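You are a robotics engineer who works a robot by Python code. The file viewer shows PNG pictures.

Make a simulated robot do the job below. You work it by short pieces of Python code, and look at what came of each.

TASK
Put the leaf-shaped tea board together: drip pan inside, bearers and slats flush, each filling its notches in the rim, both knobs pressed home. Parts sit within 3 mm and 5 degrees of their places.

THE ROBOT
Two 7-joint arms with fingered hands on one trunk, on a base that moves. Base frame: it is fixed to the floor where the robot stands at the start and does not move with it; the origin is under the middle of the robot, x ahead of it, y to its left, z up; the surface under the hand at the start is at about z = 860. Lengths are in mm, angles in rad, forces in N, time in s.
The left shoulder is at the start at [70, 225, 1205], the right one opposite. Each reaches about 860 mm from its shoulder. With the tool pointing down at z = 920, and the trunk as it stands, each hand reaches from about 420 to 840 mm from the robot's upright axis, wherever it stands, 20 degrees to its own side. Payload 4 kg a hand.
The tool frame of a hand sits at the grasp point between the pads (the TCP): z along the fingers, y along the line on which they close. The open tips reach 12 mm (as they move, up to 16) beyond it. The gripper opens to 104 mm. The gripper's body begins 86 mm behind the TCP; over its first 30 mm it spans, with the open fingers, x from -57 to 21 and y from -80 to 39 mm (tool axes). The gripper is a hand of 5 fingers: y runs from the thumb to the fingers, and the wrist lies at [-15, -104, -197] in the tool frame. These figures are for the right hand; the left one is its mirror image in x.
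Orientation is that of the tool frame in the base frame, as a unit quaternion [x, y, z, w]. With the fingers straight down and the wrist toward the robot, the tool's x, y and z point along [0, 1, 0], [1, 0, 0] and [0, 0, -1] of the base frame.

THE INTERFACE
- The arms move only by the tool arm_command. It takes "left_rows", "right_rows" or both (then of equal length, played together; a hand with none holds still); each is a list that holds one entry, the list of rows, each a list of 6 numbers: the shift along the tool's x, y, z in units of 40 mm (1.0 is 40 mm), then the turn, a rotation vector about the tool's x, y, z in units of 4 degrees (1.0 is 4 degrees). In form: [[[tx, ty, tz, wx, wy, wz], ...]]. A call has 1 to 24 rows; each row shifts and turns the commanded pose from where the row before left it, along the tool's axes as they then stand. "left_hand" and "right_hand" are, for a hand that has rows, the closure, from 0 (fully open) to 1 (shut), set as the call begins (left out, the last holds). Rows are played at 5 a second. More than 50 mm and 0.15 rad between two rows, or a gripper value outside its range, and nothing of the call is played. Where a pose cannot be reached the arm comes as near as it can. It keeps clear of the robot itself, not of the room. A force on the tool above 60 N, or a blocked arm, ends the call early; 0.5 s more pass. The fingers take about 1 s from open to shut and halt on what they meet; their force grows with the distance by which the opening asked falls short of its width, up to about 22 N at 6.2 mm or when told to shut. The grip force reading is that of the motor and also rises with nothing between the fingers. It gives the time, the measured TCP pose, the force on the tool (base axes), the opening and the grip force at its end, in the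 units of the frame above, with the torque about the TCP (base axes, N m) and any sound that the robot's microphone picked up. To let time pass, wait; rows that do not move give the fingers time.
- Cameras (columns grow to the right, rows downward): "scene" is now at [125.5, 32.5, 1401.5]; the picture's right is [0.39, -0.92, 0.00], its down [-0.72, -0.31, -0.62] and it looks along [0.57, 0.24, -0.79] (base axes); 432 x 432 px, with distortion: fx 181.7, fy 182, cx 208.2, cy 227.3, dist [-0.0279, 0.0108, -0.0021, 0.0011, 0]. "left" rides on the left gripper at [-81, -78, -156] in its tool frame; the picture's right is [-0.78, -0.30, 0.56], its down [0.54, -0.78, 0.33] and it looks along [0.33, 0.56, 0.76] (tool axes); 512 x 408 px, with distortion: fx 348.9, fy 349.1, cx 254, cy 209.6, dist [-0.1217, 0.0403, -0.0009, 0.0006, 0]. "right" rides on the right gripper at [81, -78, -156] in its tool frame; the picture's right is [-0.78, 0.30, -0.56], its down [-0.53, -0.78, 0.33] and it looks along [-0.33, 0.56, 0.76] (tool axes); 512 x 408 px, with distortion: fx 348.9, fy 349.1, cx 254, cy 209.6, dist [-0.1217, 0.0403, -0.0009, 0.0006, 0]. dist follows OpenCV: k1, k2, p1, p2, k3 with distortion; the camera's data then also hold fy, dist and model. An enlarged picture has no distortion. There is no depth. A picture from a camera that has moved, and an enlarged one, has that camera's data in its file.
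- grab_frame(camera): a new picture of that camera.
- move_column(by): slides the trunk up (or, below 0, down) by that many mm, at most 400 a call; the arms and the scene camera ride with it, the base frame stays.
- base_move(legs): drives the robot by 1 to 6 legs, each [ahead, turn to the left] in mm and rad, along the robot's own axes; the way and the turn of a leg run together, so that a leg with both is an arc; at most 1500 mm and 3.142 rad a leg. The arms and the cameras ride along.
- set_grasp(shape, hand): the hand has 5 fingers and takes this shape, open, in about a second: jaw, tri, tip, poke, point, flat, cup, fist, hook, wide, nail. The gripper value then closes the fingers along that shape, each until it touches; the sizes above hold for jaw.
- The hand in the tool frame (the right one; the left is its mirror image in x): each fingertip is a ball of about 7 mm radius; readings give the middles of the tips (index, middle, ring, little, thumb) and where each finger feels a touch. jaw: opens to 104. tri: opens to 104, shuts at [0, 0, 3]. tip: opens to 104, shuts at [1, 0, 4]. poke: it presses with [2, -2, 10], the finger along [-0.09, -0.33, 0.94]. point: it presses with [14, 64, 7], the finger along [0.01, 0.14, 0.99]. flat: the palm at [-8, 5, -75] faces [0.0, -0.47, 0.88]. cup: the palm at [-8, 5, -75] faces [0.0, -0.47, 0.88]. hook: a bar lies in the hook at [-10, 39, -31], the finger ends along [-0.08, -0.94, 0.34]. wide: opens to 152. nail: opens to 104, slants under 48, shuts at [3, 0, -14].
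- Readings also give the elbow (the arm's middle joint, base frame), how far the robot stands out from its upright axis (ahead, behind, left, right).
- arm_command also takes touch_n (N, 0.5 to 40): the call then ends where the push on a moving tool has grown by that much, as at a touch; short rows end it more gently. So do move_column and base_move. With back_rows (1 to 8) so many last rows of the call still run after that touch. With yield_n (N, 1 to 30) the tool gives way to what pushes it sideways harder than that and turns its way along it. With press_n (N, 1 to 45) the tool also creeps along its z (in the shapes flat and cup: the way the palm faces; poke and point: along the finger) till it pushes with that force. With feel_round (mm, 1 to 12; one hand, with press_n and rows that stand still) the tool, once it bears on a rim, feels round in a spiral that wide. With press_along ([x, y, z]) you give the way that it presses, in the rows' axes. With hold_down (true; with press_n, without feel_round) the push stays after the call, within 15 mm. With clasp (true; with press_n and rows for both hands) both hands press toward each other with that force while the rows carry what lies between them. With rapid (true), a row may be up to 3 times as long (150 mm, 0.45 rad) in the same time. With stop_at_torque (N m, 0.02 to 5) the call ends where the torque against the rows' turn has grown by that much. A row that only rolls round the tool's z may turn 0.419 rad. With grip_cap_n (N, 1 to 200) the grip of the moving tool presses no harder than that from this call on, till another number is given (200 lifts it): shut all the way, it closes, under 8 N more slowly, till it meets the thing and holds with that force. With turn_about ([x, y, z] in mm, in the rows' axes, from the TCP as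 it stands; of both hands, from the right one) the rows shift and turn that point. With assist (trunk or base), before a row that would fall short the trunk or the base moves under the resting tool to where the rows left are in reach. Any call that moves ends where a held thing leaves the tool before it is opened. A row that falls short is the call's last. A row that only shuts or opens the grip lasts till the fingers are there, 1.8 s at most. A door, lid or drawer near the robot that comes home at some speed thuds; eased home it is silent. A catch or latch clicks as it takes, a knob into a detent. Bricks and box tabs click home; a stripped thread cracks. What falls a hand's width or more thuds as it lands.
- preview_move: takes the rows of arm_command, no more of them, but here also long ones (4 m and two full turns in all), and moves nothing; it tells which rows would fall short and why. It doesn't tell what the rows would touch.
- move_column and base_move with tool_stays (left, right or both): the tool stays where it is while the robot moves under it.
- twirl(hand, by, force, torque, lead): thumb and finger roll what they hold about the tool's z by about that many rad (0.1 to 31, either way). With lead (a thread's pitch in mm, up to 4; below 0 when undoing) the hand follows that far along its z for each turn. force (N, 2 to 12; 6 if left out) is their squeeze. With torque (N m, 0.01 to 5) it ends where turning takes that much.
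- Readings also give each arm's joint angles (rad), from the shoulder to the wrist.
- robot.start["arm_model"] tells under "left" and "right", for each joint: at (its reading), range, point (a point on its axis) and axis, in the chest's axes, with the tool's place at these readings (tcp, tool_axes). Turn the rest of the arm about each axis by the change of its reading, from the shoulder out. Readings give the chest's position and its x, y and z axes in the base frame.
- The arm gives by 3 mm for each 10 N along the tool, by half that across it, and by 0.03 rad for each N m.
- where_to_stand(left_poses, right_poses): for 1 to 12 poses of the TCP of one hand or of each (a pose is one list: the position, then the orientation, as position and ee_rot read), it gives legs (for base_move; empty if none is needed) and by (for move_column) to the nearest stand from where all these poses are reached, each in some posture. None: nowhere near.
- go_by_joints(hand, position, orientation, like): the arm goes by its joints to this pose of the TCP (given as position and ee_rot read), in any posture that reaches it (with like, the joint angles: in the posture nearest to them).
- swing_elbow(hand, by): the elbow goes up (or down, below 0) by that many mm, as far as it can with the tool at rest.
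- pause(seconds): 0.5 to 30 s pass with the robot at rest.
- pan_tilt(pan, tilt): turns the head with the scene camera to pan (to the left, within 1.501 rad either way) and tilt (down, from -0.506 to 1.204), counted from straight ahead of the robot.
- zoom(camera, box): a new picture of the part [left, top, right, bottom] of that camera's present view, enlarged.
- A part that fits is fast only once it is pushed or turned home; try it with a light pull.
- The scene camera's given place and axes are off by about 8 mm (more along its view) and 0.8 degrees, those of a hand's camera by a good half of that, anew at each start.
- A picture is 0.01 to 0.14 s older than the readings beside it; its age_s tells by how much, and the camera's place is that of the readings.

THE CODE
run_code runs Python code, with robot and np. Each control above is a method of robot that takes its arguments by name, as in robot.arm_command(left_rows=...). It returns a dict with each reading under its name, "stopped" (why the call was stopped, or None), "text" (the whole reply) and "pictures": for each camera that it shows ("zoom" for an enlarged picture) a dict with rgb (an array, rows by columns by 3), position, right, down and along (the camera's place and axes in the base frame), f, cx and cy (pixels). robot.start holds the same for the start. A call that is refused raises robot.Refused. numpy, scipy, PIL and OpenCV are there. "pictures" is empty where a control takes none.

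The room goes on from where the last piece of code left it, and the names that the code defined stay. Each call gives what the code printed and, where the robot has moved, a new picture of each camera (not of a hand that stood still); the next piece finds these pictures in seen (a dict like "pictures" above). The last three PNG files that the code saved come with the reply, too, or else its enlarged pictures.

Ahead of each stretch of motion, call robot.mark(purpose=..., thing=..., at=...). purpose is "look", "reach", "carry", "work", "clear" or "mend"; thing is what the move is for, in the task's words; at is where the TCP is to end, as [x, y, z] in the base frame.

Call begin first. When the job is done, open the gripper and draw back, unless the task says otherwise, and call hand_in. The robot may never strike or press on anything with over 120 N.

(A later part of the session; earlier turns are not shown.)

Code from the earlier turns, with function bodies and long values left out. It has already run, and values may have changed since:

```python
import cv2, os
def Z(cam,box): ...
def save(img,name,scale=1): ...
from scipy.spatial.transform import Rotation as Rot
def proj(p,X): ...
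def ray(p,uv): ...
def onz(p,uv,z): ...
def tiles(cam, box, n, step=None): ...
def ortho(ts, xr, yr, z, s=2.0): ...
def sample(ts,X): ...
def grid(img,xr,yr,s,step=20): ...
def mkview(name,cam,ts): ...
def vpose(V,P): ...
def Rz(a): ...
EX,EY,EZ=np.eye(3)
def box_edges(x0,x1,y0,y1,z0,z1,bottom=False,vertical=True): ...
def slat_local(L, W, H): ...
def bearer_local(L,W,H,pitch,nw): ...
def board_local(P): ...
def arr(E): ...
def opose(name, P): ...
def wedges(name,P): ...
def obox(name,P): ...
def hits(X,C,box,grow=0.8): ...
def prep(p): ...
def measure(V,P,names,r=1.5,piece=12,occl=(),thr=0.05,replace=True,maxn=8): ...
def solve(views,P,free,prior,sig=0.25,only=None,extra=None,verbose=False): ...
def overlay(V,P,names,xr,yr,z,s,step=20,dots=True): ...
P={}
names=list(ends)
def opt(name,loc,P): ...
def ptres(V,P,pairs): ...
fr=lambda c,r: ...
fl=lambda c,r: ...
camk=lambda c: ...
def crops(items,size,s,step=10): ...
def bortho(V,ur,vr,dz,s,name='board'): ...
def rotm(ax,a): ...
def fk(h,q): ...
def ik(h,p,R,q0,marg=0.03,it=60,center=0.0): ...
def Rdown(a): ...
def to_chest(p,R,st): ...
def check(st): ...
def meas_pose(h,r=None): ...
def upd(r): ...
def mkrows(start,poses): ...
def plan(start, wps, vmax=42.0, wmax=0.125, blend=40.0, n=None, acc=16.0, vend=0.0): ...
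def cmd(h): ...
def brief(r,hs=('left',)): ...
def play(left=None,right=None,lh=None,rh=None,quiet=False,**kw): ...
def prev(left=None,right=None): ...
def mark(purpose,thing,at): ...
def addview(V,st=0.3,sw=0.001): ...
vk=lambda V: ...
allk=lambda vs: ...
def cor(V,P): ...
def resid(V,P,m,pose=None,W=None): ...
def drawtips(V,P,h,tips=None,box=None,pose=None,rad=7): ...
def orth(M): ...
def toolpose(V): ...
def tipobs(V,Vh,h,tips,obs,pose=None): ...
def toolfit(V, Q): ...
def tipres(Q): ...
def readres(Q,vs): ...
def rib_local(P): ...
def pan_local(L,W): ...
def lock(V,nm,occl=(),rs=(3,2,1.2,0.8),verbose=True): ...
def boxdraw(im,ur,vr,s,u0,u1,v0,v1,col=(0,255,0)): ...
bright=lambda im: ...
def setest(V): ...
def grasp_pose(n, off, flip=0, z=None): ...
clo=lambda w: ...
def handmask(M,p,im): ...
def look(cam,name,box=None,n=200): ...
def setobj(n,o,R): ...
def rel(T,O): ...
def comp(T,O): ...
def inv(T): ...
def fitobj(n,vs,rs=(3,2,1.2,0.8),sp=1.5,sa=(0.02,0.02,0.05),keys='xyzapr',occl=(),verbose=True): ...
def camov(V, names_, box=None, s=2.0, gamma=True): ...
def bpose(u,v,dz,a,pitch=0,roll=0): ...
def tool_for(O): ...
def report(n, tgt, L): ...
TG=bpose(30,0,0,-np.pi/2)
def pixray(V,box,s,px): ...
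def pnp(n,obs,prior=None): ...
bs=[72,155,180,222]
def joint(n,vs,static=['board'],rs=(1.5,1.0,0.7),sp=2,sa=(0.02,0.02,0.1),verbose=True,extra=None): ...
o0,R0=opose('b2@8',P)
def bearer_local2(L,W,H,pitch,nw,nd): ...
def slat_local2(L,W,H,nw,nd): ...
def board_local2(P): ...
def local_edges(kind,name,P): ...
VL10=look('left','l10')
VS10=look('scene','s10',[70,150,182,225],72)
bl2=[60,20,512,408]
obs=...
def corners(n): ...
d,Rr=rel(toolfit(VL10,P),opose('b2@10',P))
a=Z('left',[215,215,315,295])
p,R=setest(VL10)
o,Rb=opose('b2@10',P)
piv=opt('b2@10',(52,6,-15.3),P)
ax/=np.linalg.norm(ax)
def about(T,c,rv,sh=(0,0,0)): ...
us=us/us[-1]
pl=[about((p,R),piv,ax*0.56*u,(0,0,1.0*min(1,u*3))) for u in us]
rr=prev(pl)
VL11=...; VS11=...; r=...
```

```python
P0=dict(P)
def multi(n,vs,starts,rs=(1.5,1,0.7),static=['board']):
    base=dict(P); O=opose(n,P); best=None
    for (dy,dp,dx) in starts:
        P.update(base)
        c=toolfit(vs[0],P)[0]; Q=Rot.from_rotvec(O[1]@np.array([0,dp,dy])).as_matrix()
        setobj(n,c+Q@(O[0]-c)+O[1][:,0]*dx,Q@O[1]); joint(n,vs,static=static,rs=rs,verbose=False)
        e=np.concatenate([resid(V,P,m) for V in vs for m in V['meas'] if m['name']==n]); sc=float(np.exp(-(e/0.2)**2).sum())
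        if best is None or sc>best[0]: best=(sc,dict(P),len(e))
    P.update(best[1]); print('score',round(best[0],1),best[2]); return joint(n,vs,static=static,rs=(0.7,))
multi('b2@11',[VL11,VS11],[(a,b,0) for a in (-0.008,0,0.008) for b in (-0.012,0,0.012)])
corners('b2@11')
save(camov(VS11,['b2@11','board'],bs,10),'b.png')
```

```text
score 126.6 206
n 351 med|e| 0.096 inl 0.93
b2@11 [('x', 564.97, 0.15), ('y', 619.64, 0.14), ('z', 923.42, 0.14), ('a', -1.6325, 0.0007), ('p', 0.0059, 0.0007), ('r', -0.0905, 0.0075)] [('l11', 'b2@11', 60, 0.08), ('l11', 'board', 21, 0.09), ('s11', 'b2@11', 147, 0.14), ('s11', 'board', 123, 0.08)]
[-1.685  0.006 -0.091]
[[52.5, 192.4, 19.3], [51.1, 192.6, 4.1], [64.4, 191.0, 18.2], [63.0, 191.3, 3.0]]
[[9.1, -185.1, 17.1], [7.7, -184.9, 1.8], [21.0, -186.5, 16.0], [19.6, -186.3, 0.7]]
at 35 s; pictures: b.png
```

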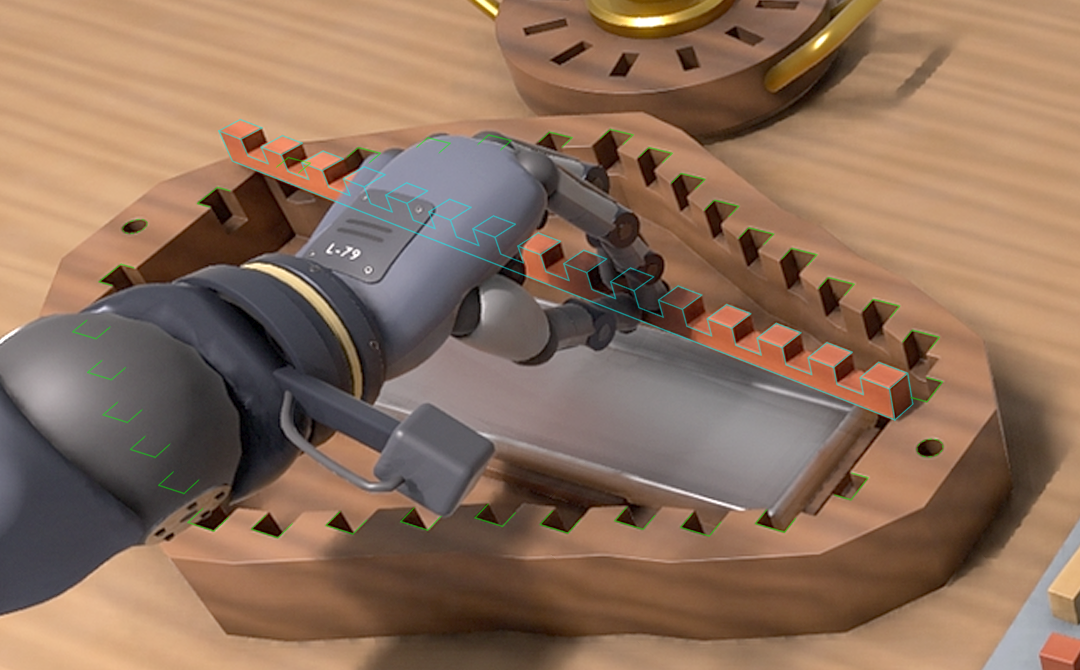

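```python
HOLD=rel(toolfit(VL11,P),opose('b2@11',P)); p,R=setest(VL11)
T=tool_for(bpose(30,0,P['H']+3.5,-np.pi/2,0,-0.03))
pl=plan(cmd('left'),[(p+[0,0,2.5],R),T],vmax=8,wmax=0.025,acc=3,blend=3); print(len(pl),T[0])
rr=prev(pl); mark('carry','bearer',T[0])
CNT=[12]
def obs_board(part,hold=True,scene=True,rs=(3,2,1.5,1,0.7),static=['board'],sbox=[70,150,182,225]):
    i=CNT[0];CNT[0]+=1
    VL=look('left','l%d'%i); lock(VL,static,verbose=False); vs=[VL]
    if scene: VS=look('scene','s%d'%i,sbox,72); lock(VS,static,verbose=False); vs.append(VS)
    n=part+'@%d'%i
    if hold: setobj(n,*comp(toolfit(VL,P),HOLD)); joint(n,vs,static=static,rs=rs)
    return n,vs
if 'every row' in rr['text']:
    r=play(pl); print(r['text'][:520])
    n,vs=obs_board('b2'); report(n,TG,380)
    multi(n,vs,[(a,b,0) for a in (-0.006,0,0.006) for b in (-0.008,0,0.008)]); report(n,TG,380)
    save(camov(vs[0],[n,'board'],bl2,2.2),'a.png'); save(camov(vs[1],[n,'board'],bs,10),'b.png')
```

```text
8 [549.93912103 561.36667333 919.98357898]
every row is in reach
left fingertips at the last pose, as now bent (base frame): [[560.0, 553.0, 922.0], [562.0, 574.0, 923.0], [504.0, 580.0, 960.0], [497.0, 591.0, 963.0], [549.0, 560.0, 917.0]]
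left t 37.1 pos [550.7 561.9 920.4] err [0.8 0.5 0.4] rot err [ 0.0053  0.0024 -0.0031] F [0.4, -0.1, -0.3] T [-0.03, -0.01, -0.02] w 2.7 gf 5.2 stopped None
clock: 37.1
left_position: [550.7, 561.9, 920.4]
left_ee_rot: [0.601, 0.723, 0.248, 0.232]
left_contact_force: [0.4, -0.1, -0.3]
left_ft_torque: [-0.03, -0.01, -0.02]
left_grip_width: 2.7
left_gripper_force: 5.2
left_shape: tri
left_fingertips: [[-9.8, 8.1, 4.9], [10.2, 12.9, 5.4], [25.4, -5.8, -60.0], [37.1, -7.6, -65.2], [-0.8, -2.2, 1.4]]
left_touch: [[-5.8, 9.4, 5.3], [6.4, 14.0, 7.1], -, -, [-1.5, 1.1, 5.6]]
left_joint angles: [-0.316, 1.038, 0.216, 1.637, 0.398, -0.173, 0.714]
left_elbow: [38.4, 510.3, 1044.2
n 354 med|e| 0.096 inl 0.90
b2@12 [('x', 560.7, 0.2), ('y', 615.97, 0.23), ('z', 924.06, 0.21), ('a', -1.5206, 0.0007), ('p', -0.011, 0.0007), ('r', -0.0397, 0.0076)] [('l12', 'b2@12', 61, 0.06), ('l12', 'board', 10, 0.11), ('s12', 'b2@12', 153, 0.15), ('s12', 'board', 130, 0.08)]
 -x end (along, across, bottom height) [0.68 2.15 0.88]  +x end [0.66 1.19 5.07]  yaw,pitch,roll [-0.0025 -0.011  -0.0397]
score 127.6 214
n 354 med|e| 0.096 inl 0.90
b2@12 [('x', 560.75, 0.2), ('y', 616.03, 0.23), ('z', 924.01, 0.21), ('a', -1.5205, 0.0007), ('p', -0.011, 0.0007), ('r', -0.0398, 0.0076)] [('l12', 'b2@12', 61, 0.06), ('l12', 'board', 10, 0.14), ('s12', 'b2@12', 153, 0.15), ('s12', 'board', 130, 0.08)]
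 -x end (along, across, bottom height) [0.63 2.2  0.82]  +x end [0.61 1.26 5.  ]  yaw,pitch,roll [-0.0025 -0.011  -0.0398]
at 37 s; pictures: scene, left, a.png, b.png
```

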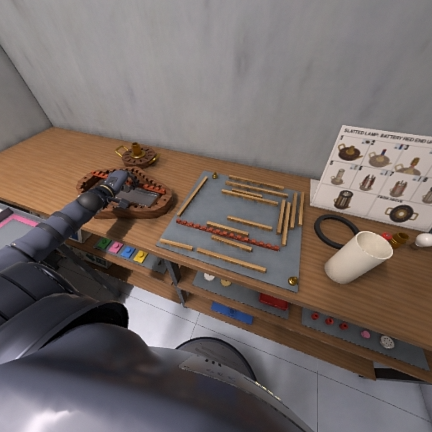

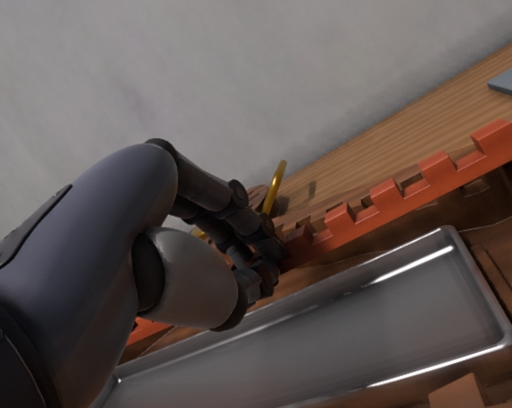

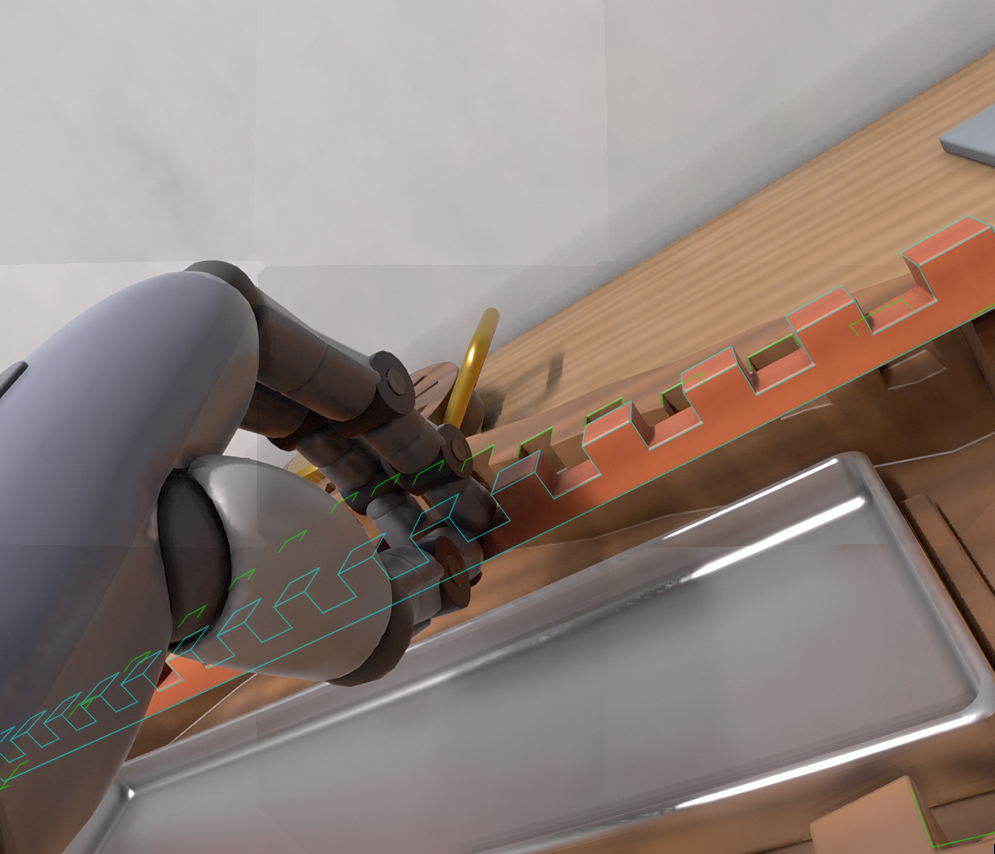

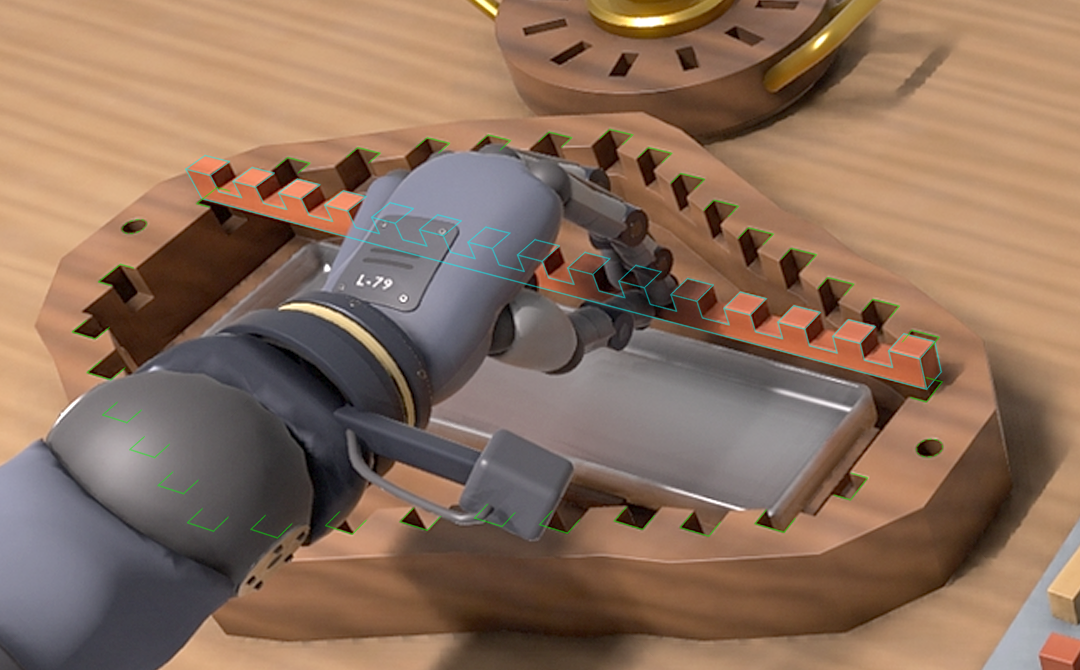

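```python
HOLD=rel(toolfit(vs[0],P),opose(n,P)); p,R=setest(vs[0])
Rt=TG[1]
c=p.copy()
T1=about((p,R),c,[0,0,0.0025],Rt@np.array([-0.4,-1.6,0.3]))
T2=(T1[0]+[0,0,-3.0],T1[1])
mark('carry','bearer',T2[0])
pl=[T1,T1,(T1[0]+[0,0,-1],T1[1]),(T1[0]+[0,0,-2],T1[1]),T2]
r=play(pl); print(r['text'][:420])
n,vs=obs_board('b2'); report(n,TG,380)
multi(n,vs,[(a,b,0) for a in (-0.005,0.005) for b in (-0.008,0,0.008)]); report(n,TG,380)
print('tool moved',Rt.T@(toolfit(vs[0],P)[0]-p),Rot.from_matrix(toolfit(vs[0],P)[1]@R.T).as_rotvec())
def endpics(V,n,L,size=50,s=10,ov=True):
    out=[]; pos,Rc=vpose(V,P)
    for sg in (-1,1):
        X=opt(n,(sg*(L/2-6),0,-10),P); v=X-pos; d=np.linalg.norm(v); v/=d; e1=np.cross(v,EZ); e1/=np.linalg.norm(e1); e2=np.cross(v,e1)
        g=np.arange(-size/2,size/2,1/s); im=bright(sample(cor(V,P),X+g[None,:,None]*e1+g[:,None,None]*e2)); o=im.copy()
        for nm in (n,'board'):
            for A,B,n1,n2 in wedges(nm,P):
                if max((pos-A)@n1,(pos-A)@n2)<0: continue
                q=[(Y-pos)/((Y-pos)@v)*d for Y in (A,B)]; q=[(int((w@e1+size/2)*s*16),int((w@e2+size/2)*s*16)) for w in q]
                if max(abs(c_) for w in q for c_ in w)<1e6: cv2.line(o,q[0],q[1],(0,255,0) if nm=='board' else (0,255,255),1,cv2.LINE_AA,4)
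        out.append(cv2.addWeighted(im,0.6,o,0.4,0) if ov else im)
    return np.concatenate(out,1)
save(endpics(vs[1],n,380),'a.png')
```

```text
left t 38.3 pos [548.7 561.2 917. ] err [-0.6  0.1 -0.4] rot err [ 0.0002 -0.0011  0.0043] F [-0.9, 0.7, -0.4] T [0.02, 0.01, -0.02] w 2.8 gf 5.3 stopped None
clock: 38.3
left_position: [548.7, 561.2, 917.0]
left_ee_rot: [0.598, 0.725, 0.249, 0.232]
left_contact_force: [-0.9, 0.7, -0.4]
left_ft_torque: [0.02, 0.01, -0.02]
left_grip_width: 2.8
left_gripper_force: 5.3
left_shape: tri
left_fingertips: [[-9.8, 8.1, 4.9], [10.2, 12.9, 5.4], [25.4, -5.8, -60.0], [37.1, -7.6, -65.2], [-0.8, -2.2, 1.4]]
left_touch: [[-5.8, 8.7, 5.2], [8.0, 13.3, 8.5], -, -, [-1.6, 2.0, 4.7]]
left_
n 339 med|e| 0.094 inl 0.95
b2@13 [('x', 558.23, 0.19), ('y', 616.44, 0.21), ('z', 921.87, 0.19), ('a', -1.5114, 0.0007), ('p', -0.0027, 0.0007), ('r', -0.0422, 0.0077)] [('l13', 'b2@13', 60, 0.05), ('l13', 'board', 12, 0.12), ('s13', 'b2@13', 144, 0.13), ('s13', 'board', 123, 0.08)]
 -x end (along, across, bottom height) [-0.05 -2.08  0.27]  +x end [-0.06  0.46  1.28]  yaw,pitch,roll [ 0.0067 -0.0027 -0.0422]
score 133.2 204
n 339 med|e| 0.095 inl 0.95
b2@13 [('x', 558.21, 0.19), ('y', 616.43, 0.21), ('z', 921.89, 0.19), ('a', -1.5114, 0.0007), ('p', -0.0027, 0.0007), ('r', -0.0422, 0.0077)] [('l13', 'b2@13', 60, 0.05), ('l13', 'board', 12, 0.11), ('s13', 'b2@13', 144, 0.13), ('s13', 'board', 123, 0.08)]
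 -x end (along, across, bottom height) [-0.03 -2.1   0.29]  +x end [-0.04  0.43  1.3 ]  yaw,pitch,roll [ 0.0067 -0.0027 -0.0422]
tool moved [-0.54402502 -1.70264931 -2.75357473] [ 0.00012129 -0.00107238  0.00774328]
at 38 s; pictures: scene, a.png
```

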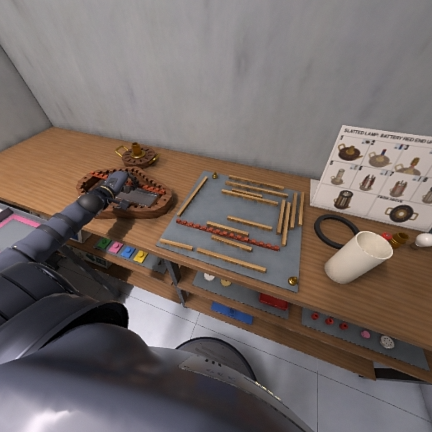

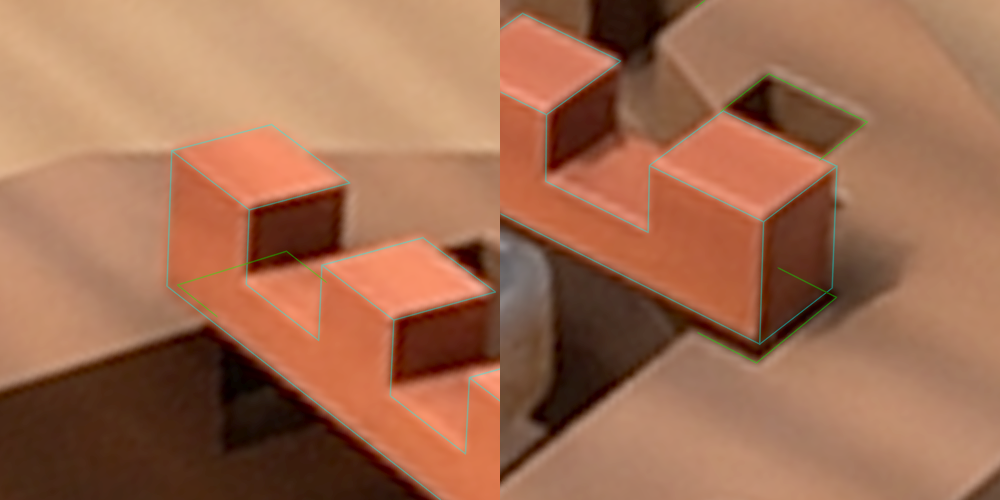

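```python
HOLD=rel(toolfit(vs[0],P),opose(n,P)); p,R=setest(vs[0])
c=opt(n,(52,0,-8),P)
pl=[about((p,R),c,[0,0,-0.010*u],Rt@np.array([0,0.45*u,-1.0*u])) for u in (0.25,0.5,0.75,1.0)]
mark('work','bearer',pl[-1][0])
r=play(pl); print(r['text'][:420])
n,vs=obs_board('b2'); report(n,TG,380)
multi(n,vs,[(a,b,0) for a in (-0.005,0.005) for b in (-0.008,0,0.008)]); report(n,TG,380)
print('tool moved',Rt.T@(toolfit(vs[0],P)[0]-p),Rot.from_matrix(toolfit(vs[0],P)[1]@R.T).as_rotvec())
save(endpics(vs[1],n,380),'a.png')
```

```text
left t 39.4 pos [548.5 560.8 915.3] err [-1.1 -0.6 -1.1] rot err [-0.0012  0.002  -0.0006] F [0.2, -0.6, -0.6] T [-0.01, 0.0, -0.02] w 2.8 gf 4.8 stopped None
clock: 39.4
left_position: [548.5, 560.8, 915.3]
left_ee_rot: [0.602, 0.723, 0.247, 0.233]
left_contact_force: [0.2, -0.6, -0.6]
left_ft_torque: [-0.01, 0.0, -0.02]
left_grip_width: 2.8
left_gripper_force: 4.8
left_shape: tri
left_fingertips: [[-9.8, 8.1, 4.9], [10.2, 12.9, 5.4], [25.4, -5.8, -60.0], [37.1, -7.6, -65.2], [-0.8, -2.2, 1.4]]
left_touch: [[-6.0, 9.1, 5.1], [7.0, 13.4, 8.0], -, -, [-1.6, 1.9, 5.3]]
left_
n 347 med|e| 0.089 inl 0.94
b2@14 [('x', 558.82, 0.18), ('y', 616.24, 0.21), ('z', 920.02, 0.18), ('a', -1.5187, 0.0007), ('p', -0.0103, 0.0007), ('r', -0.0331, 0.0075)] [('l14', 'b2@14', 62, 0.04), ('l14', 'board', 14, 0.09), ('s14', 'b2@14', 146, 0.14), ('s14', 'board', 125, 0.08)]
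 -x end (along, across, bottom height) [ 0.31  0.03 -3.03]  +x end [ 0.29 -0.22  0.88]  yaw,pitch,roll [-0.0007 -0.0103 -0.0331]
score 133.4 208
n 347 med|e| 0.089 inl 0.94
b2@14 [('x', 558.82, 0.18), ('y', 616.24, 0.21), ('z', 920.02, 0.18), ('a', -1.5187, 0.0007), ('p', -0.0103, 0.0007), ('r', -0.033, 0.0075)] [('l14', 'b2@14', 62, 0.04), ('l14', 'board', 14, 0.09), ('s14', 'b2@14', 146, 0.14), ('s14', 'board', 125, 0.08)]
 -x end (along, across, bottom height) [ 0.31  0.04 -3.04]  +x end [ 0.29 -0.22  0.88]  yaw,pitch,roll [-0.0007 -0.0103 -0.033 ]
tool moved [ 0.1872212  -0.02098219 -1.30470233] [-0.00113438  0.00149421 -0.00841504]
at 39 s; pictures: scene, a.png
```

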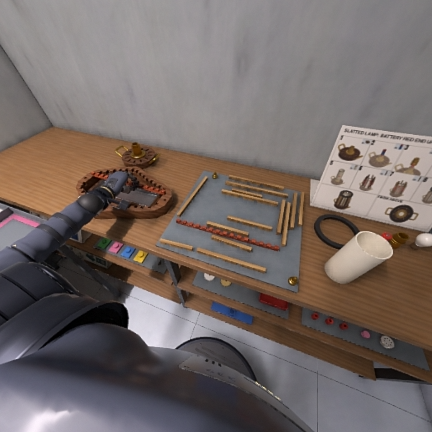

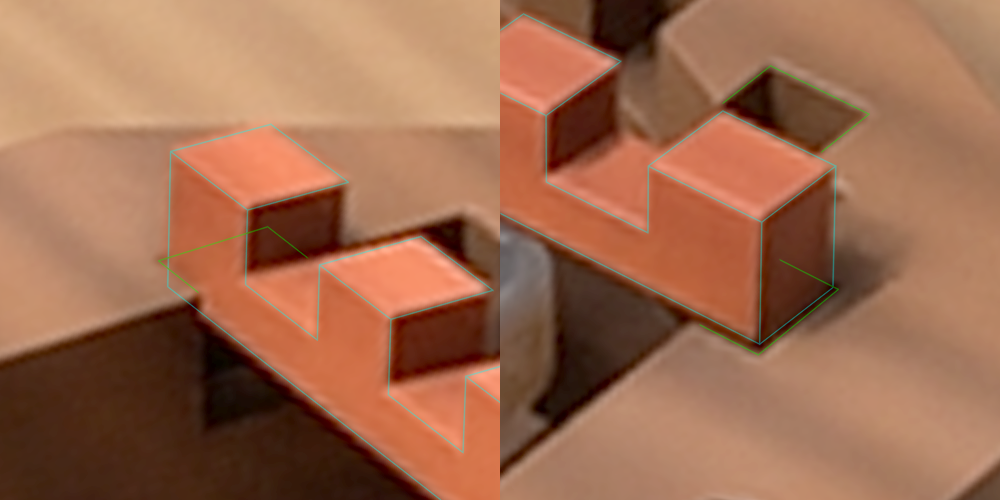

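```python
HOLD=rel(toolfit(vs[0],P),opose(n,P)); p,R=setest(vs[0])
d=Rt@np.array([-0.25,0.2,0])
pl=[(p+d-[0,0,z],R) for z in (0.5,1.5,3,5,7,9,11,12.5,14)]
mark('carry','bearer',pl[-1][0])
r=play(pl,touch_n=3); print(r['text'][:420])
n,vs=obs_board('b2'); report(n,TG,380)
multi(n,vs,[(0,b,0) for b in (-0.01,0,0.01)]); report(n,TG,380)
print('tool moved',Rt.T@(toolfit(vs[0],P)[0]-p),Rot.from_matrix(toolfit(vs[0],P)[1]@R.T).as_rotvec())
save(endpics(vs[1],n,380),'a.png'); save(camov(vs[1],[],bs,10),'b.png')
```

```text
left t 41.5 pos [549.5 562.7 902. ] err [ 0.1  1.4 -0.1] rot err [ 0.0024 -0.0024  0.0002] F [-0.2, 0.0, -0.2] T [0.02, 0.0, 0.0] w 2.7 gf 5.4 stopped None
clock: 41.5
left_position: [549.5, 562.7, 902.0]
left_ee_rot: [0.601, 0.723, 0.249, 0.233]
left_contact_force: [-0.2, 0.0, -0.2]
left_ft_torque: [0.02, 0.0, 0.0]
left_grip_width: 2.7
left_gripper_force: 5.4
left_shape: tri
left_fingertips: [[-9.8, 8.1, 4.9], [10.2, 12.9, 5.4], [25.4, -5.8, -60.0], [37.1, -7.6, -65.2], [-0.8, -2.2, 1.4]]
left_touch: [[-5.8, 8.5, 4.8], [9.1, 13.3, 7.5], -, -, [-1.9, 1.9, 5.3]]
left_joi
n 357 med|e| 0.107 inl 0.95
b2@15 [('x', 558.9, 0.15), ('y', 616.81, 0.15), ('z', 906.42, 0.14), ('a', -1.5183, 0.0007), ('p', -0.0027, 0.0006), ('r', -0.0326, 0.0078)] [('l15', 'b2@15', 61, 0.05), ('l15', 'board', 27, 0.14), ('s15', 'b2@15', 137, 0.15), ('s15', 'board', 132, 0.09)]
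 -x end (along, across, bottom height) [ -0.39   0.07 -15.18]  +x end [ -0.39  -0.02 -14.17]  yaw,pitch,roll [-0.0002 -0.0027 -0.0326]
score 128.2 197
n 356 med|e| 0.109 inl 0.96
b2@15 [('x', 558.89, 0.15), ('y', 616.8, 0.15), ('z', 906.44, 0.14), ('a', -1.5183, 0.0007), ('p', -0.0027, 0.0006), ('r', -0.0326, 0.0078)] [('l15', 'b2@15', 61, 0.05), ('l15', 'board', 27, 0.14), ('s15', 'b2@15', 136, 0.14), ('s15', 'board', 132, 0.09)]
 -x end (along, across, bottom height) [ -0.37   0.06 -15.17]  +x end [ -0.38  -0.03 -14.16]  yaw,pitch,roll [-0.0002 -0.0027 -0.0326]
tool moved [ -0.62931949   0.72768768 -14.10678426] [ 0.00248458 -0.00245117  0.00128482]
at 42 s; pictures: scene, left, a.png, b.png
```

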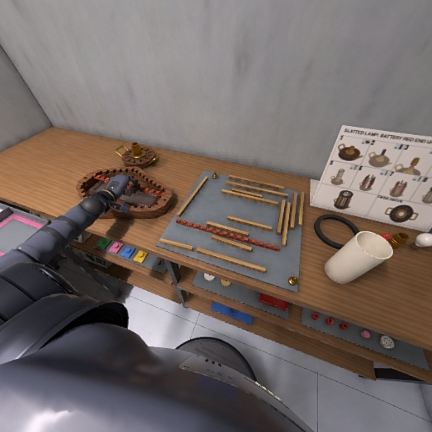

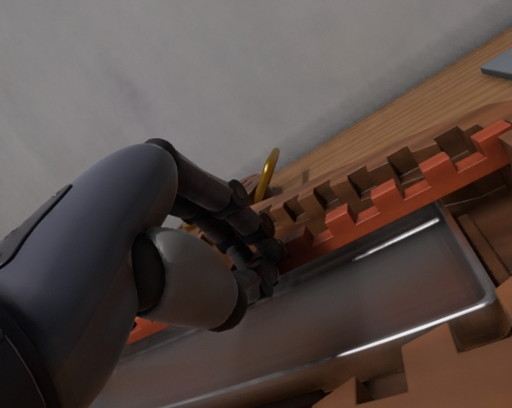

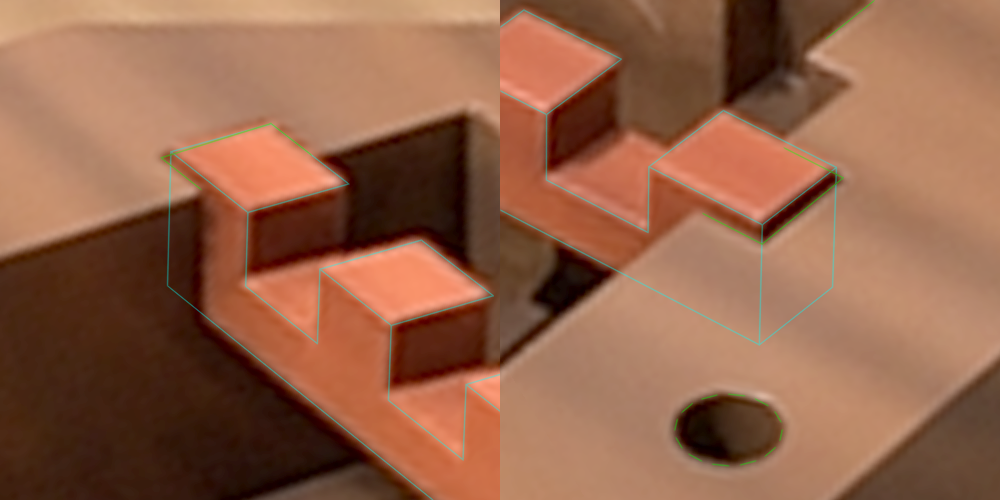

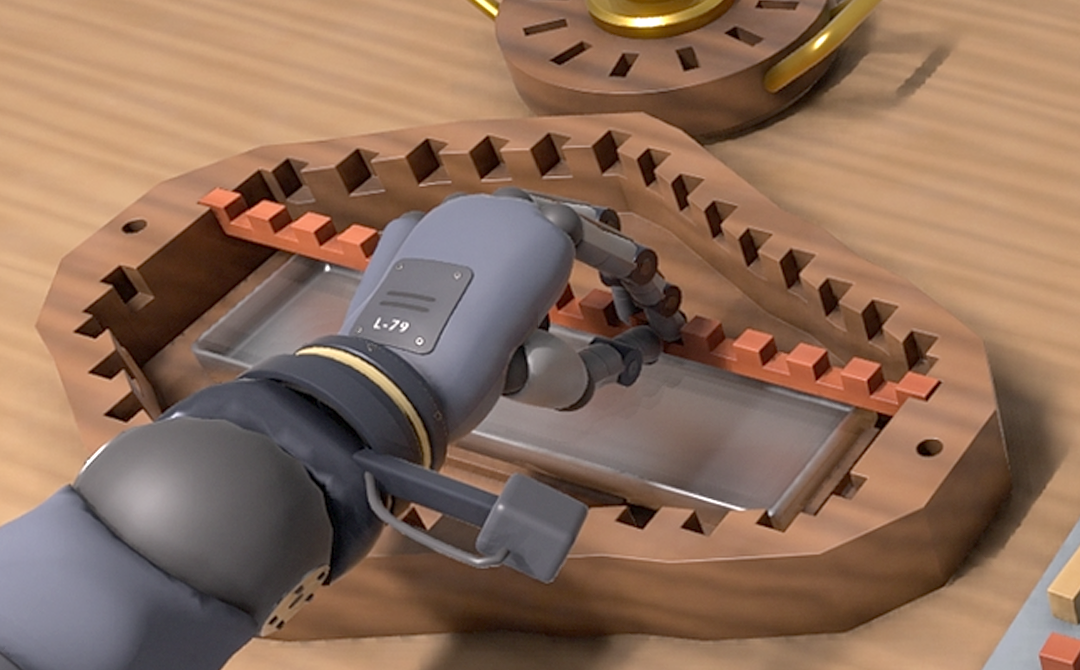

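```python
p,R=setest(vs[0])
mark('clear','bearer',p+[3,0,-1])
T=(p+Rt@np.array([0,0,-1.2]),R)
r=play([T,T]);
T2=(p+Rt@np.array([0,3,-1.5]),R)
r=play([T,T2,T2],lh=clo(26)); print(r['text'][:520])
HOLD=rel((toolfit(vs[0],P)[0]+Rt@np.array([0,3,-1.0]),R),opose(n,P))
n,vs=obs_board('b2'); report(n,TG,380)
save(endpics(vs[1],n,380),'a.png'); save(camov(vs[1],[],bs,10),'b.png'); a=Z('left',[195,195,335,305]); save(bright(a['rgb']),'c.png',1.6)
```

```text
left t 42.0 pos [548.2 563.  901. ] err [-1.7  1.3  0.2] rot err [ 0.0025  0.0003 -0.0001] F [-0.1, -0.2, 1.6] T [0.05, -0.03, 0.01] w 2.7 gf 4.3 stopped None
left t 43.7 pos [552.7 561.8 900. ] err [-0.2 -0.1 -0.5] rot err [-0.0001  0.     -0.0011] F [0.0, -0.2, -0.8] T [0.03, 0.01, -0.01] w 26.6 gf 0.1 stopped None
clock: 43.7
left_position: [552.7, 561.8, 900.0]
left_ee_rot: [0.601, 0.723, 0.249, 0.233]
left_contact_force: [0.0, -0.2, -0.8]
left_ft_torque: [0.03, 0.01, -0.01]
left_grip_width: 26.6
left_gripper_force: 0.1
left_shape: tri
left_fingertips: [[-9.3, 19.9, 4.0], [8.0, 20.7, 3.7], [24.8, -6.3, -55.8], [35.7, -9.0, -61.7], [-0.3, -20.5, 3.1]]
left_joint angles: [-0.276, 1.004, 0.169, 1.59, 0.379, -0.14, 0.695]
left_elbow: [38.7, 507.7, 1031.0]
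right_position: [384.8, -301.5, 1163.8]
right_ee_rot: [0.707, 0.707, -0.0
n 352 med|e| 0.089 inl 0.95
b2@16 [('x', 558.03, 0.15), ('y', 616.73, 0.16), ('z', 905.73, 0.15), ('a', -1.5182, 0.0007), ('p', -0.0004, 0.0007), ('r', 0.0215, 0.0074)] [('l16', 'b2@16', 58, 0.05), ('l16', 'board', 24, 0.11), ('s16', 'b2@16', 144, 0.12), ('s16', 'board', 126, 0.09)]
 -x end (along, across, bottom height) [-3.800e-01  1.000e-02 -1.546e+01]  +x end [ -0.38  -0.04 -15.3 ]  yaw,pitch,roll [-0.0001 -0.0004  0.0215]
at 44 s; pictures: scene, left, a.png, b.png, c.png
```

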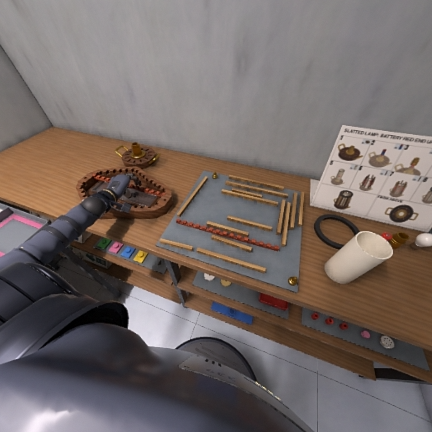

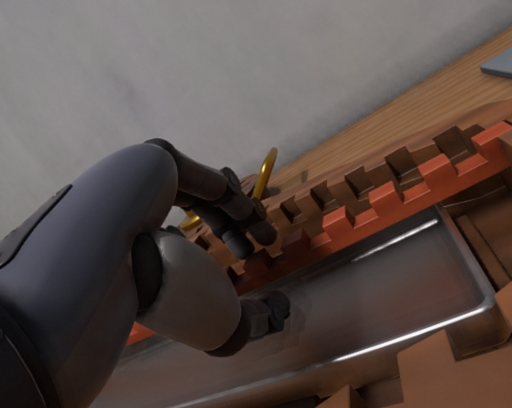

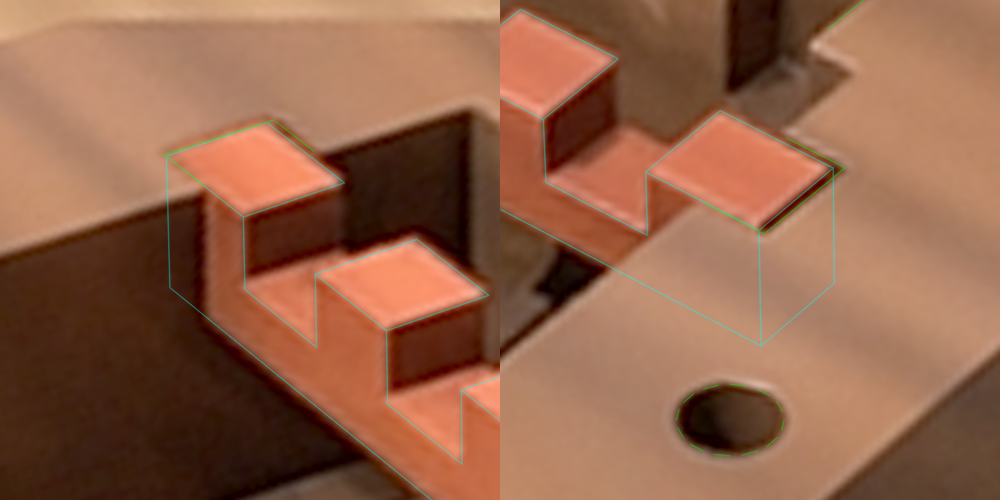

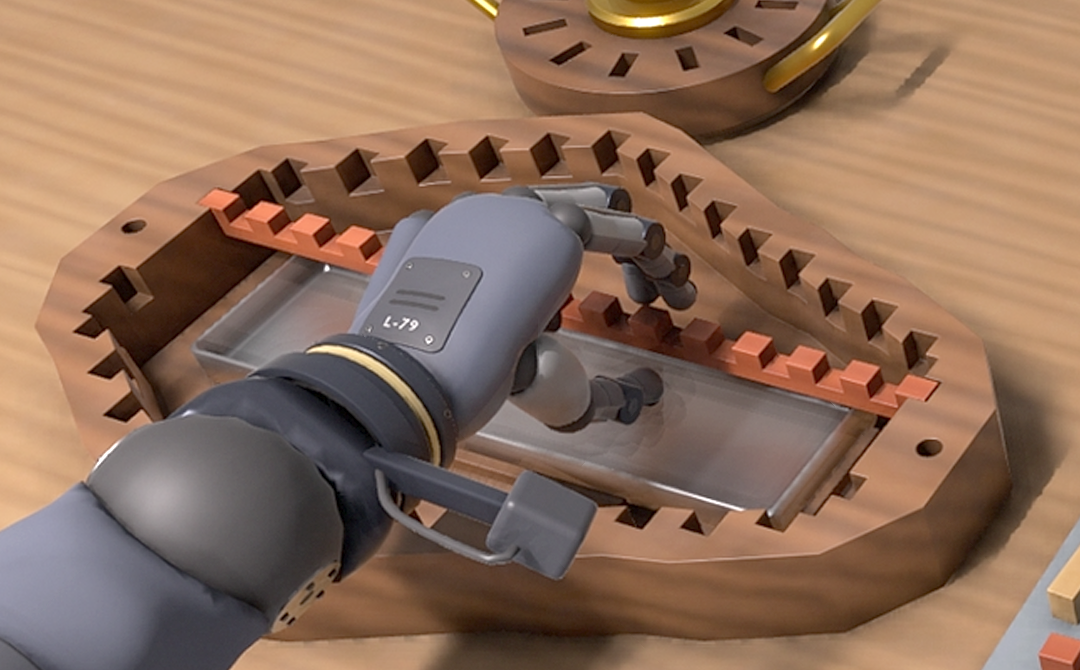

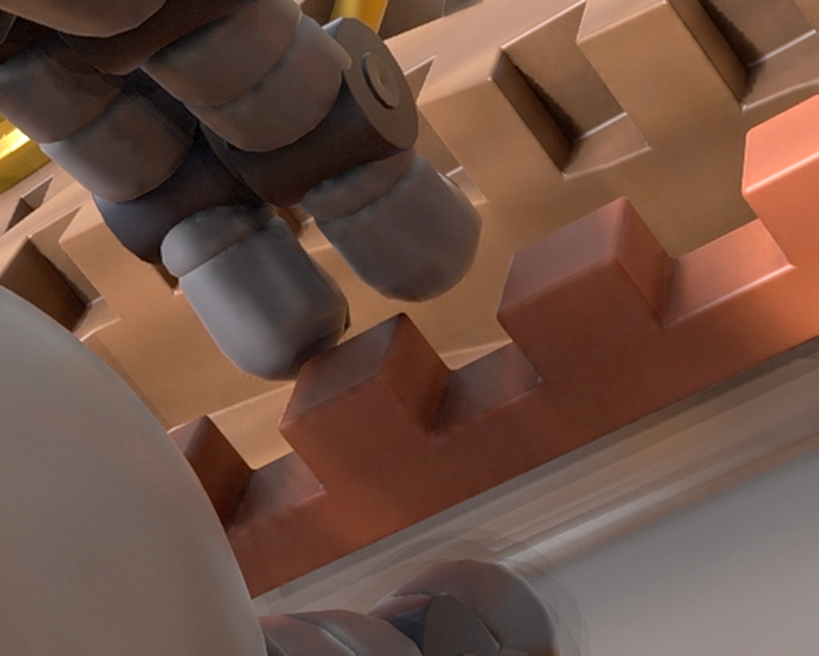

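```python
names_mat=[n_ for n_ in names if n_!='b2']
setobj('b2@f',*opose(n,P))
p,R=setest(vs[0])
g,Rg=grasp_pose('b1',0)
def gaps(n,others,off=0,half=16):
    o,R=opose(n,P); out=[]
    for m in others:
        if m==n: continue
        L=P['BL'] if m[0]=='b' else P[m+'.L']
        a=(opt(m,(-L/2,0,0),P)-o)@R; b=(opt(m,(L/2,0,0),P)-o)@R
        if a[0]>b[0]: a,b=b,a
        if a[0]<off+half and b[0]>off-half:
            y=a[1]+(b[1]-a[1])*np.clip((off-a[0])/(b[0]-a[0]+1e-9),0,1)
            if abs(y)<60: out.append((m,round(float(np.sign(y)*(abs(y)-12)),1),np.round([a[0],b[0]]).tolist()))
    return out
print(g,gaps('b1',names_mat))
g=g-1.7*Rg[:,1]
mark('clear','bearer',p+[0,0,40])
r=play(plan(cmd('left'),[(p+[0,0,32],R@Rot.from_rotvec([0,0,0]).as_matrix())],acc=12))
mark('reach','bearer',[g[0],g[1],883])
p2=cmd('left')[0]
pl=plan(cmd('left'),[(p2+[0,-90,35],Rot.from_rotvec(Rot.from_matrix(Rg@R.T).as_rotvec()*0.45).as_matrix()@R),((g[0],g[1],960),Rg),((g[0]+1.5,g[1],902),Rg)],blend=35)
rr=prev(pl)
r=play(pl,lh=clo(13)); print(r['text'][:420])
def obs_mat(scene=False):
    i=CNT[0];CNT[0]+=1
    VL=look('left','l%d'%i); lock(VL,names_mat); return VL
V=obs_mat(); p,R=setest(V); print(p-g,Rot.from_matrix(R@Rg.T).as_rotvec())
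print([(m['name'],len(m['I']),round(float(np.median(np.abs(resid(V,P,m)))),2)) for m in V['meas']])
save(camov(V,names_mat,[150,150,400,380],3.5),'a.png')
```

```text
[498.59688376 139.49367228 883.92229315] [('K', 12.2, [-76.0, 80.0]), ('L', -17.4, [-41.0, 103.0])]
left t 44.7 pos [551.8 562.  932.5] err [-1.3  1.   0.2] rot err [-0.0021  0.0025 -0.0032] F [0.1, 0.2, -0.1] T [-0.01, 0.01, -0.03] w 26.7 gf 0.0 stopped None
every row is in reach
left fingertips at the last pose, as now bent (base frame): [[516.0, 133.0, 900.0], [515.0, 150.0, 900.0], [486.0, 165.0, 960.0], [484.0, 176.0, 966.0], [475.0, 139.0, 901.0]]
left t 48.1 pos [495.2 140.9 902.7] err [-3.2  1.5  0.7] rot err [-0.0029  0.0027 -0.0046] F [-0.1, 0.3, -0.2] T [0.0, 0.01, 0.0] w 12.3 gf 0.1 stopped None
clock: 48.1
left_position: [495.2, 140.9, 902.7]
left_ee_rot: [0.681, 0.733, -0.002, 0.0]
left_contact_force: [-0.1, 0.3, -0.2]
left_ft_torque: [0.0, 0.01, 0.0]
left_grip_width: 12.3
left_gripper_force: 0.1
left_shape: tri
left_fingertips: [[-8.4, 13.8, 4.2], [7.1, 13.8, 4.1], [24.8, -6.6, -54.4], [35.7, -9.0, -61.4], [0.6, -14.6, 3.0]]
left_joint angles: [0.606, 0.579, -0.799, 2.135, 0.34, -1.698, 0.99]
left_elbow: 
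n 236 med|e| 0.078 inl 0.96
l17 [ 0.0027  0.0007 -0.0004  0.0441  0.3627  0.2761] [-0.8 -0.4  0.3  0.6 -0.1  0.1]
[-2.34927881  1.21964286 18.99496343] [-0.00166593  0.00258513 -0.00436356]
[('A', 17, 0.11), ('B', 15, 0.15), ('C', 16, 0.15), ('D', 35, 0.2), ('E', 9, 0.14), ('I', 6, 0.1), ('J', 33, 0.05), ('K', 18, 0.07), ('L', 29, 0.04), ('M', 2, 0.53), ('b1', 56, 0.05)]
at 48 s; pictures: scene, left, a.png
```

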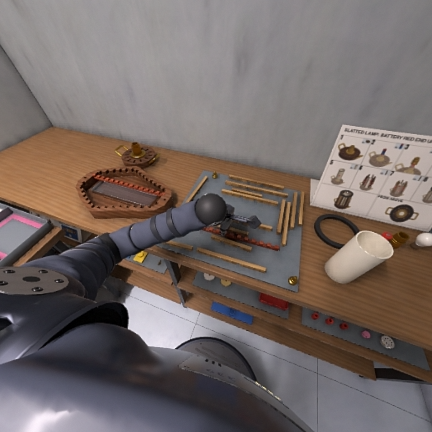

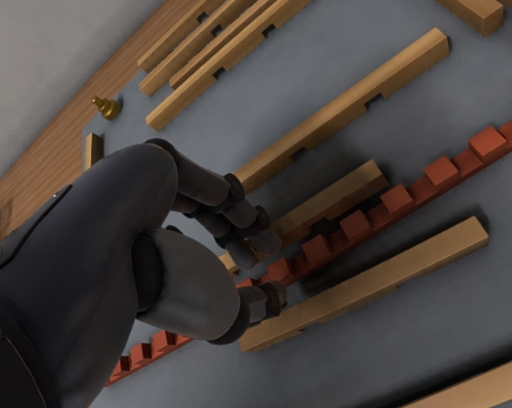

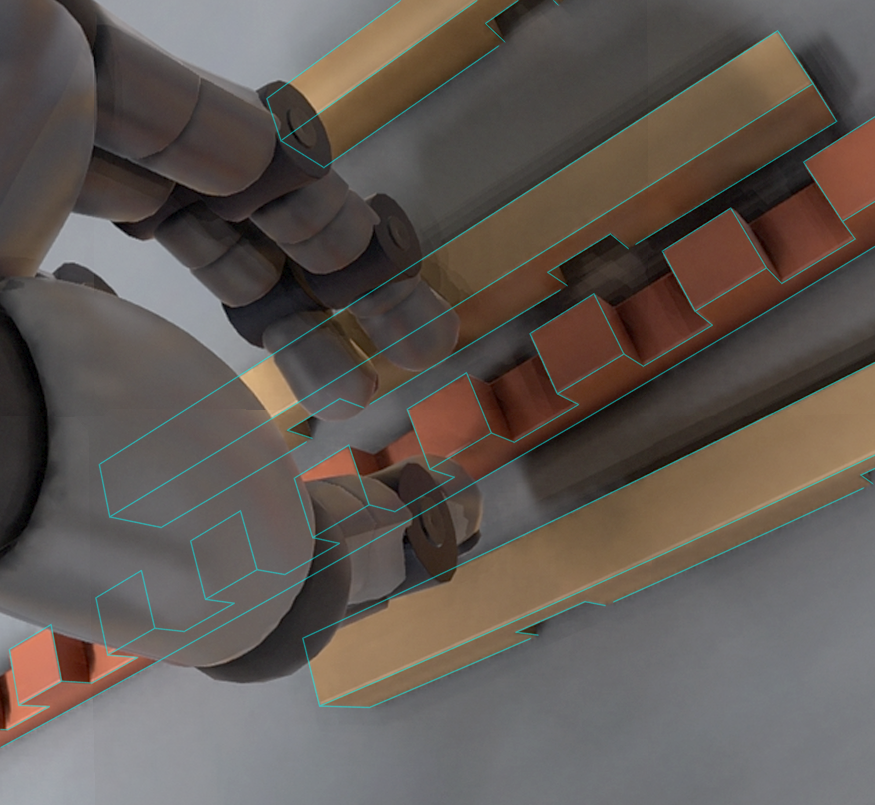

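```python
def tri(rs):
    A=np.zeros((3,3));b=np.zeros(3)
    for p_,d_ in rs:
        M=np.eye(3)-np.outer(d_,d_);A+=M;b+=M@p_
    X=np.linalg.solve(A,b); return X,[round(float(np.linalg.norm(np.cross(X-p_,d_))),2) for p_,d_ in rs]
T10=toolfit(VL10,P)
for nm,a,b in (('index DIP',(430,67),(683,243)),('thumb IP',(425,540),(617,279))):
    X,e=tri([pixray(VL10,[215,215],8.19,a),pixray(VS10,bs,10,b)]); print(nm,np.round(T10[1].T@(X-T10[0]),1),e)
X,e=tri([pixray(VL10,bl2,2.2,(393,378)),pixray(VS10,bs,10,(680,187))]); print('index PIP',np.round(T10[1].T@(X-T10[0]),1),e)
# side view of the present fingers: sample on tool planes x=const
def toolview(V,x,yr=(-60,45),zr=(-65,20),s=8):
    T=toolfit(V,P); ys=np.arange(yr[0],yr[1],1/s); zs=np.arange(zr[0],zr[1],1/s)
    G=np.stack([np.full((len(zs),len(ys)),x),np.tile(ys,(len(zs),1)),np.tile(zs[:,None],(1,len(ys)))],-1)
    im=bright(sample(cor(V,P),G@T[1].T+T[0]))
    for y in range(-60,45,10):
        for z in range(-60,20,10): cv2.circle(im,(int((y-yr[0])*s),int((z-zr[0])*s)),2,(0,255,255),-1)
        cv2.putText(im,str(y),(int((y-yr[0])*s),14),0,0.45,(255,255,0),1)
    for z in range(-60,20,10): cv2.putText(im,str(z),(0,int((z-zr[0])*s)),0,0.45,(255,255,0),1)
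    return im
T=toolfit(V,P)
for nm,px,x in (('thumb IP',(430,520),-9.5),('index DIP',(398,236),-17),('index PIP',(301,127),-18)):
    c,d=pixray(V,[150,150],3.5,px); c=T[1].T@(c-T[0]); d=T[1].T@d; print(nm,[np.round(c+d*(x_-c[0])/d[0],1) for x_ in (x-1,x,x+1)])
save(toolview(V,-9.0),'a.png')
```

```text
index DIP [-18.1  16.8 -10.4] [0.03, 0.03]
thumb IP [ -7.7 -13.7 -14.1] [0.4, 0.4]
index PIP [-19.2  26.2 -33.2] [0.55, 0.55]
thumb IP [array([-10.5, -25.1, -19.8]), array([ -9.5, -24.3, -17.7]), array([ -8.5, -23.4, -15.6])]
index DIP [array([-18. ,  20. , -12.1]), array([-17. ,  21.7,  -9.6]), array([-16. ,  23.4,  -7.2])]
index PIP [array([-19. ,  30.6, -33.5]), array([-18. ,  32.4, -31.4]), array([-17. ,  34.3, -29.3])]
at 48 s; pictures: a.png
```

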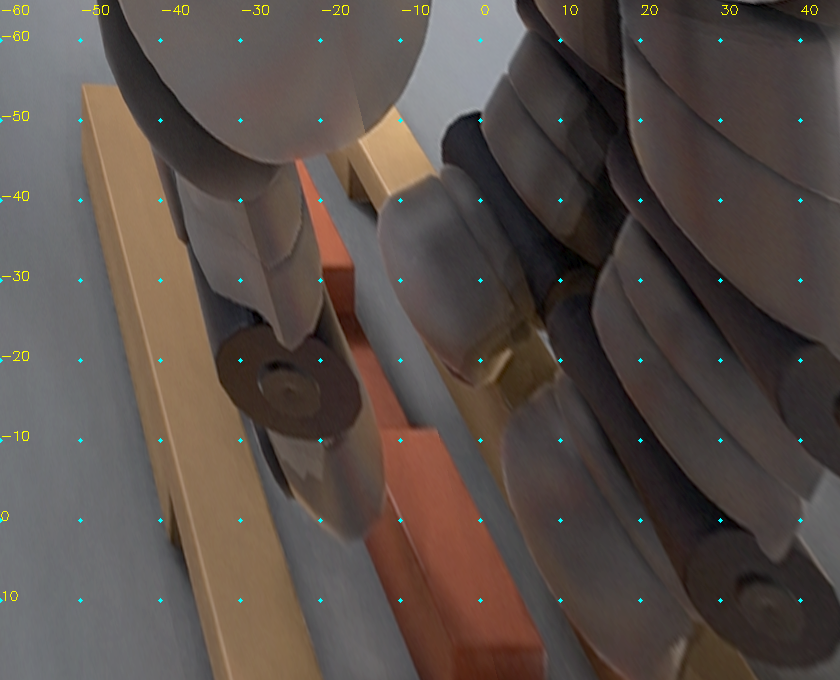

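```python
g,Rg=grasp_pose('b1',0); top=g[2]
t1=g-1.4*Rg[:,1]; t1[2]=top+6.8
mark('reach','bearer',t1)
pl=plan(cmd('left'),[((t1[0],t1[1],top+13),Rg),(t1,Rg)],vmax=4,acc=2.5,blend=2)
r=play(pl,touch_n=3); print(r['text'][:520])
V=obs_mat(); p,R=setest(V); print(Rg.T@(p-g),Rot.from_matrix(R@Rg.T).as_rotvec())
print([(m['name'],len(m['I']),round(float(np.median(np.abs(resid(V,P,m)))),2)) for m in V['meas']])
save(camov(V,names_mat,[190,190,350,330],5),'a.png')
```

```text
left t 49.6 pos [497.1 140.2 892.2] err [-0.1  0.8  1.5] rot err [-0.0015  0.0014 -0.0046] F [-0.8, 0.7, 1.5] T [-0.02, -0.04, 0.0] w 12.3 gf 0.0 stopped None
clock: 49.6
left_position: [497.1, 140.2, 892.2]
left_ee_rot: [0.681, 0.733, -0.001, 0.0]
left_contact_force: [-0.8, 0.7, 1.5]
left_ft_torque: [-0.02, -0.04, 0.0]
left_grip_width: 12.3
left_gripper_force: 0.0
left_shape: tri
left_fingertips: [[-8.7, 13.0, 3.6], [8.1, 13.5, 2.2], [24.8, -6.6, -54.4], [35.7, -9.0, -61.4], [0.6, -14.6, 3.0]]
left_touch: [[-6.0, 20.5, 6.8], [8.4, 19.8, 6.7], -, -, -]
left_joint angles: [0.59, 0.576, -0.81, 2.11, 0.319, -1.665, 0.988]
left_elbow: [237.4, 394.7, 975.9]
right_position: [3
n 214 med|e| 0.089 inl 0.98
l18 [ 1.500e-03 -1.000e-04 -2.000e-04 -5.283e-01  1.590e-02  8.375e-01] [ 0.6 -0.7 -0.3 -0.2 -0.2  0.3]
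[ 0.26213583 -0.97464931 -8.00393415] [-0.00184758  0.00086986 -0.00398447]
[('A', 11, 0.15), ('B', 13, 0.18), ('C', 15, 0.15), ('D', 32, 0.18), ('E', 6, 0.12), ('I', 8, 0.07), ('J', 32, 0.06), ('K', 15, 0.12), ('L', 29, 0.04), ('M', 1, 0.3), ('b1', 52, 0.06)]
at 50 s; pictures: scene, left, a.png
```

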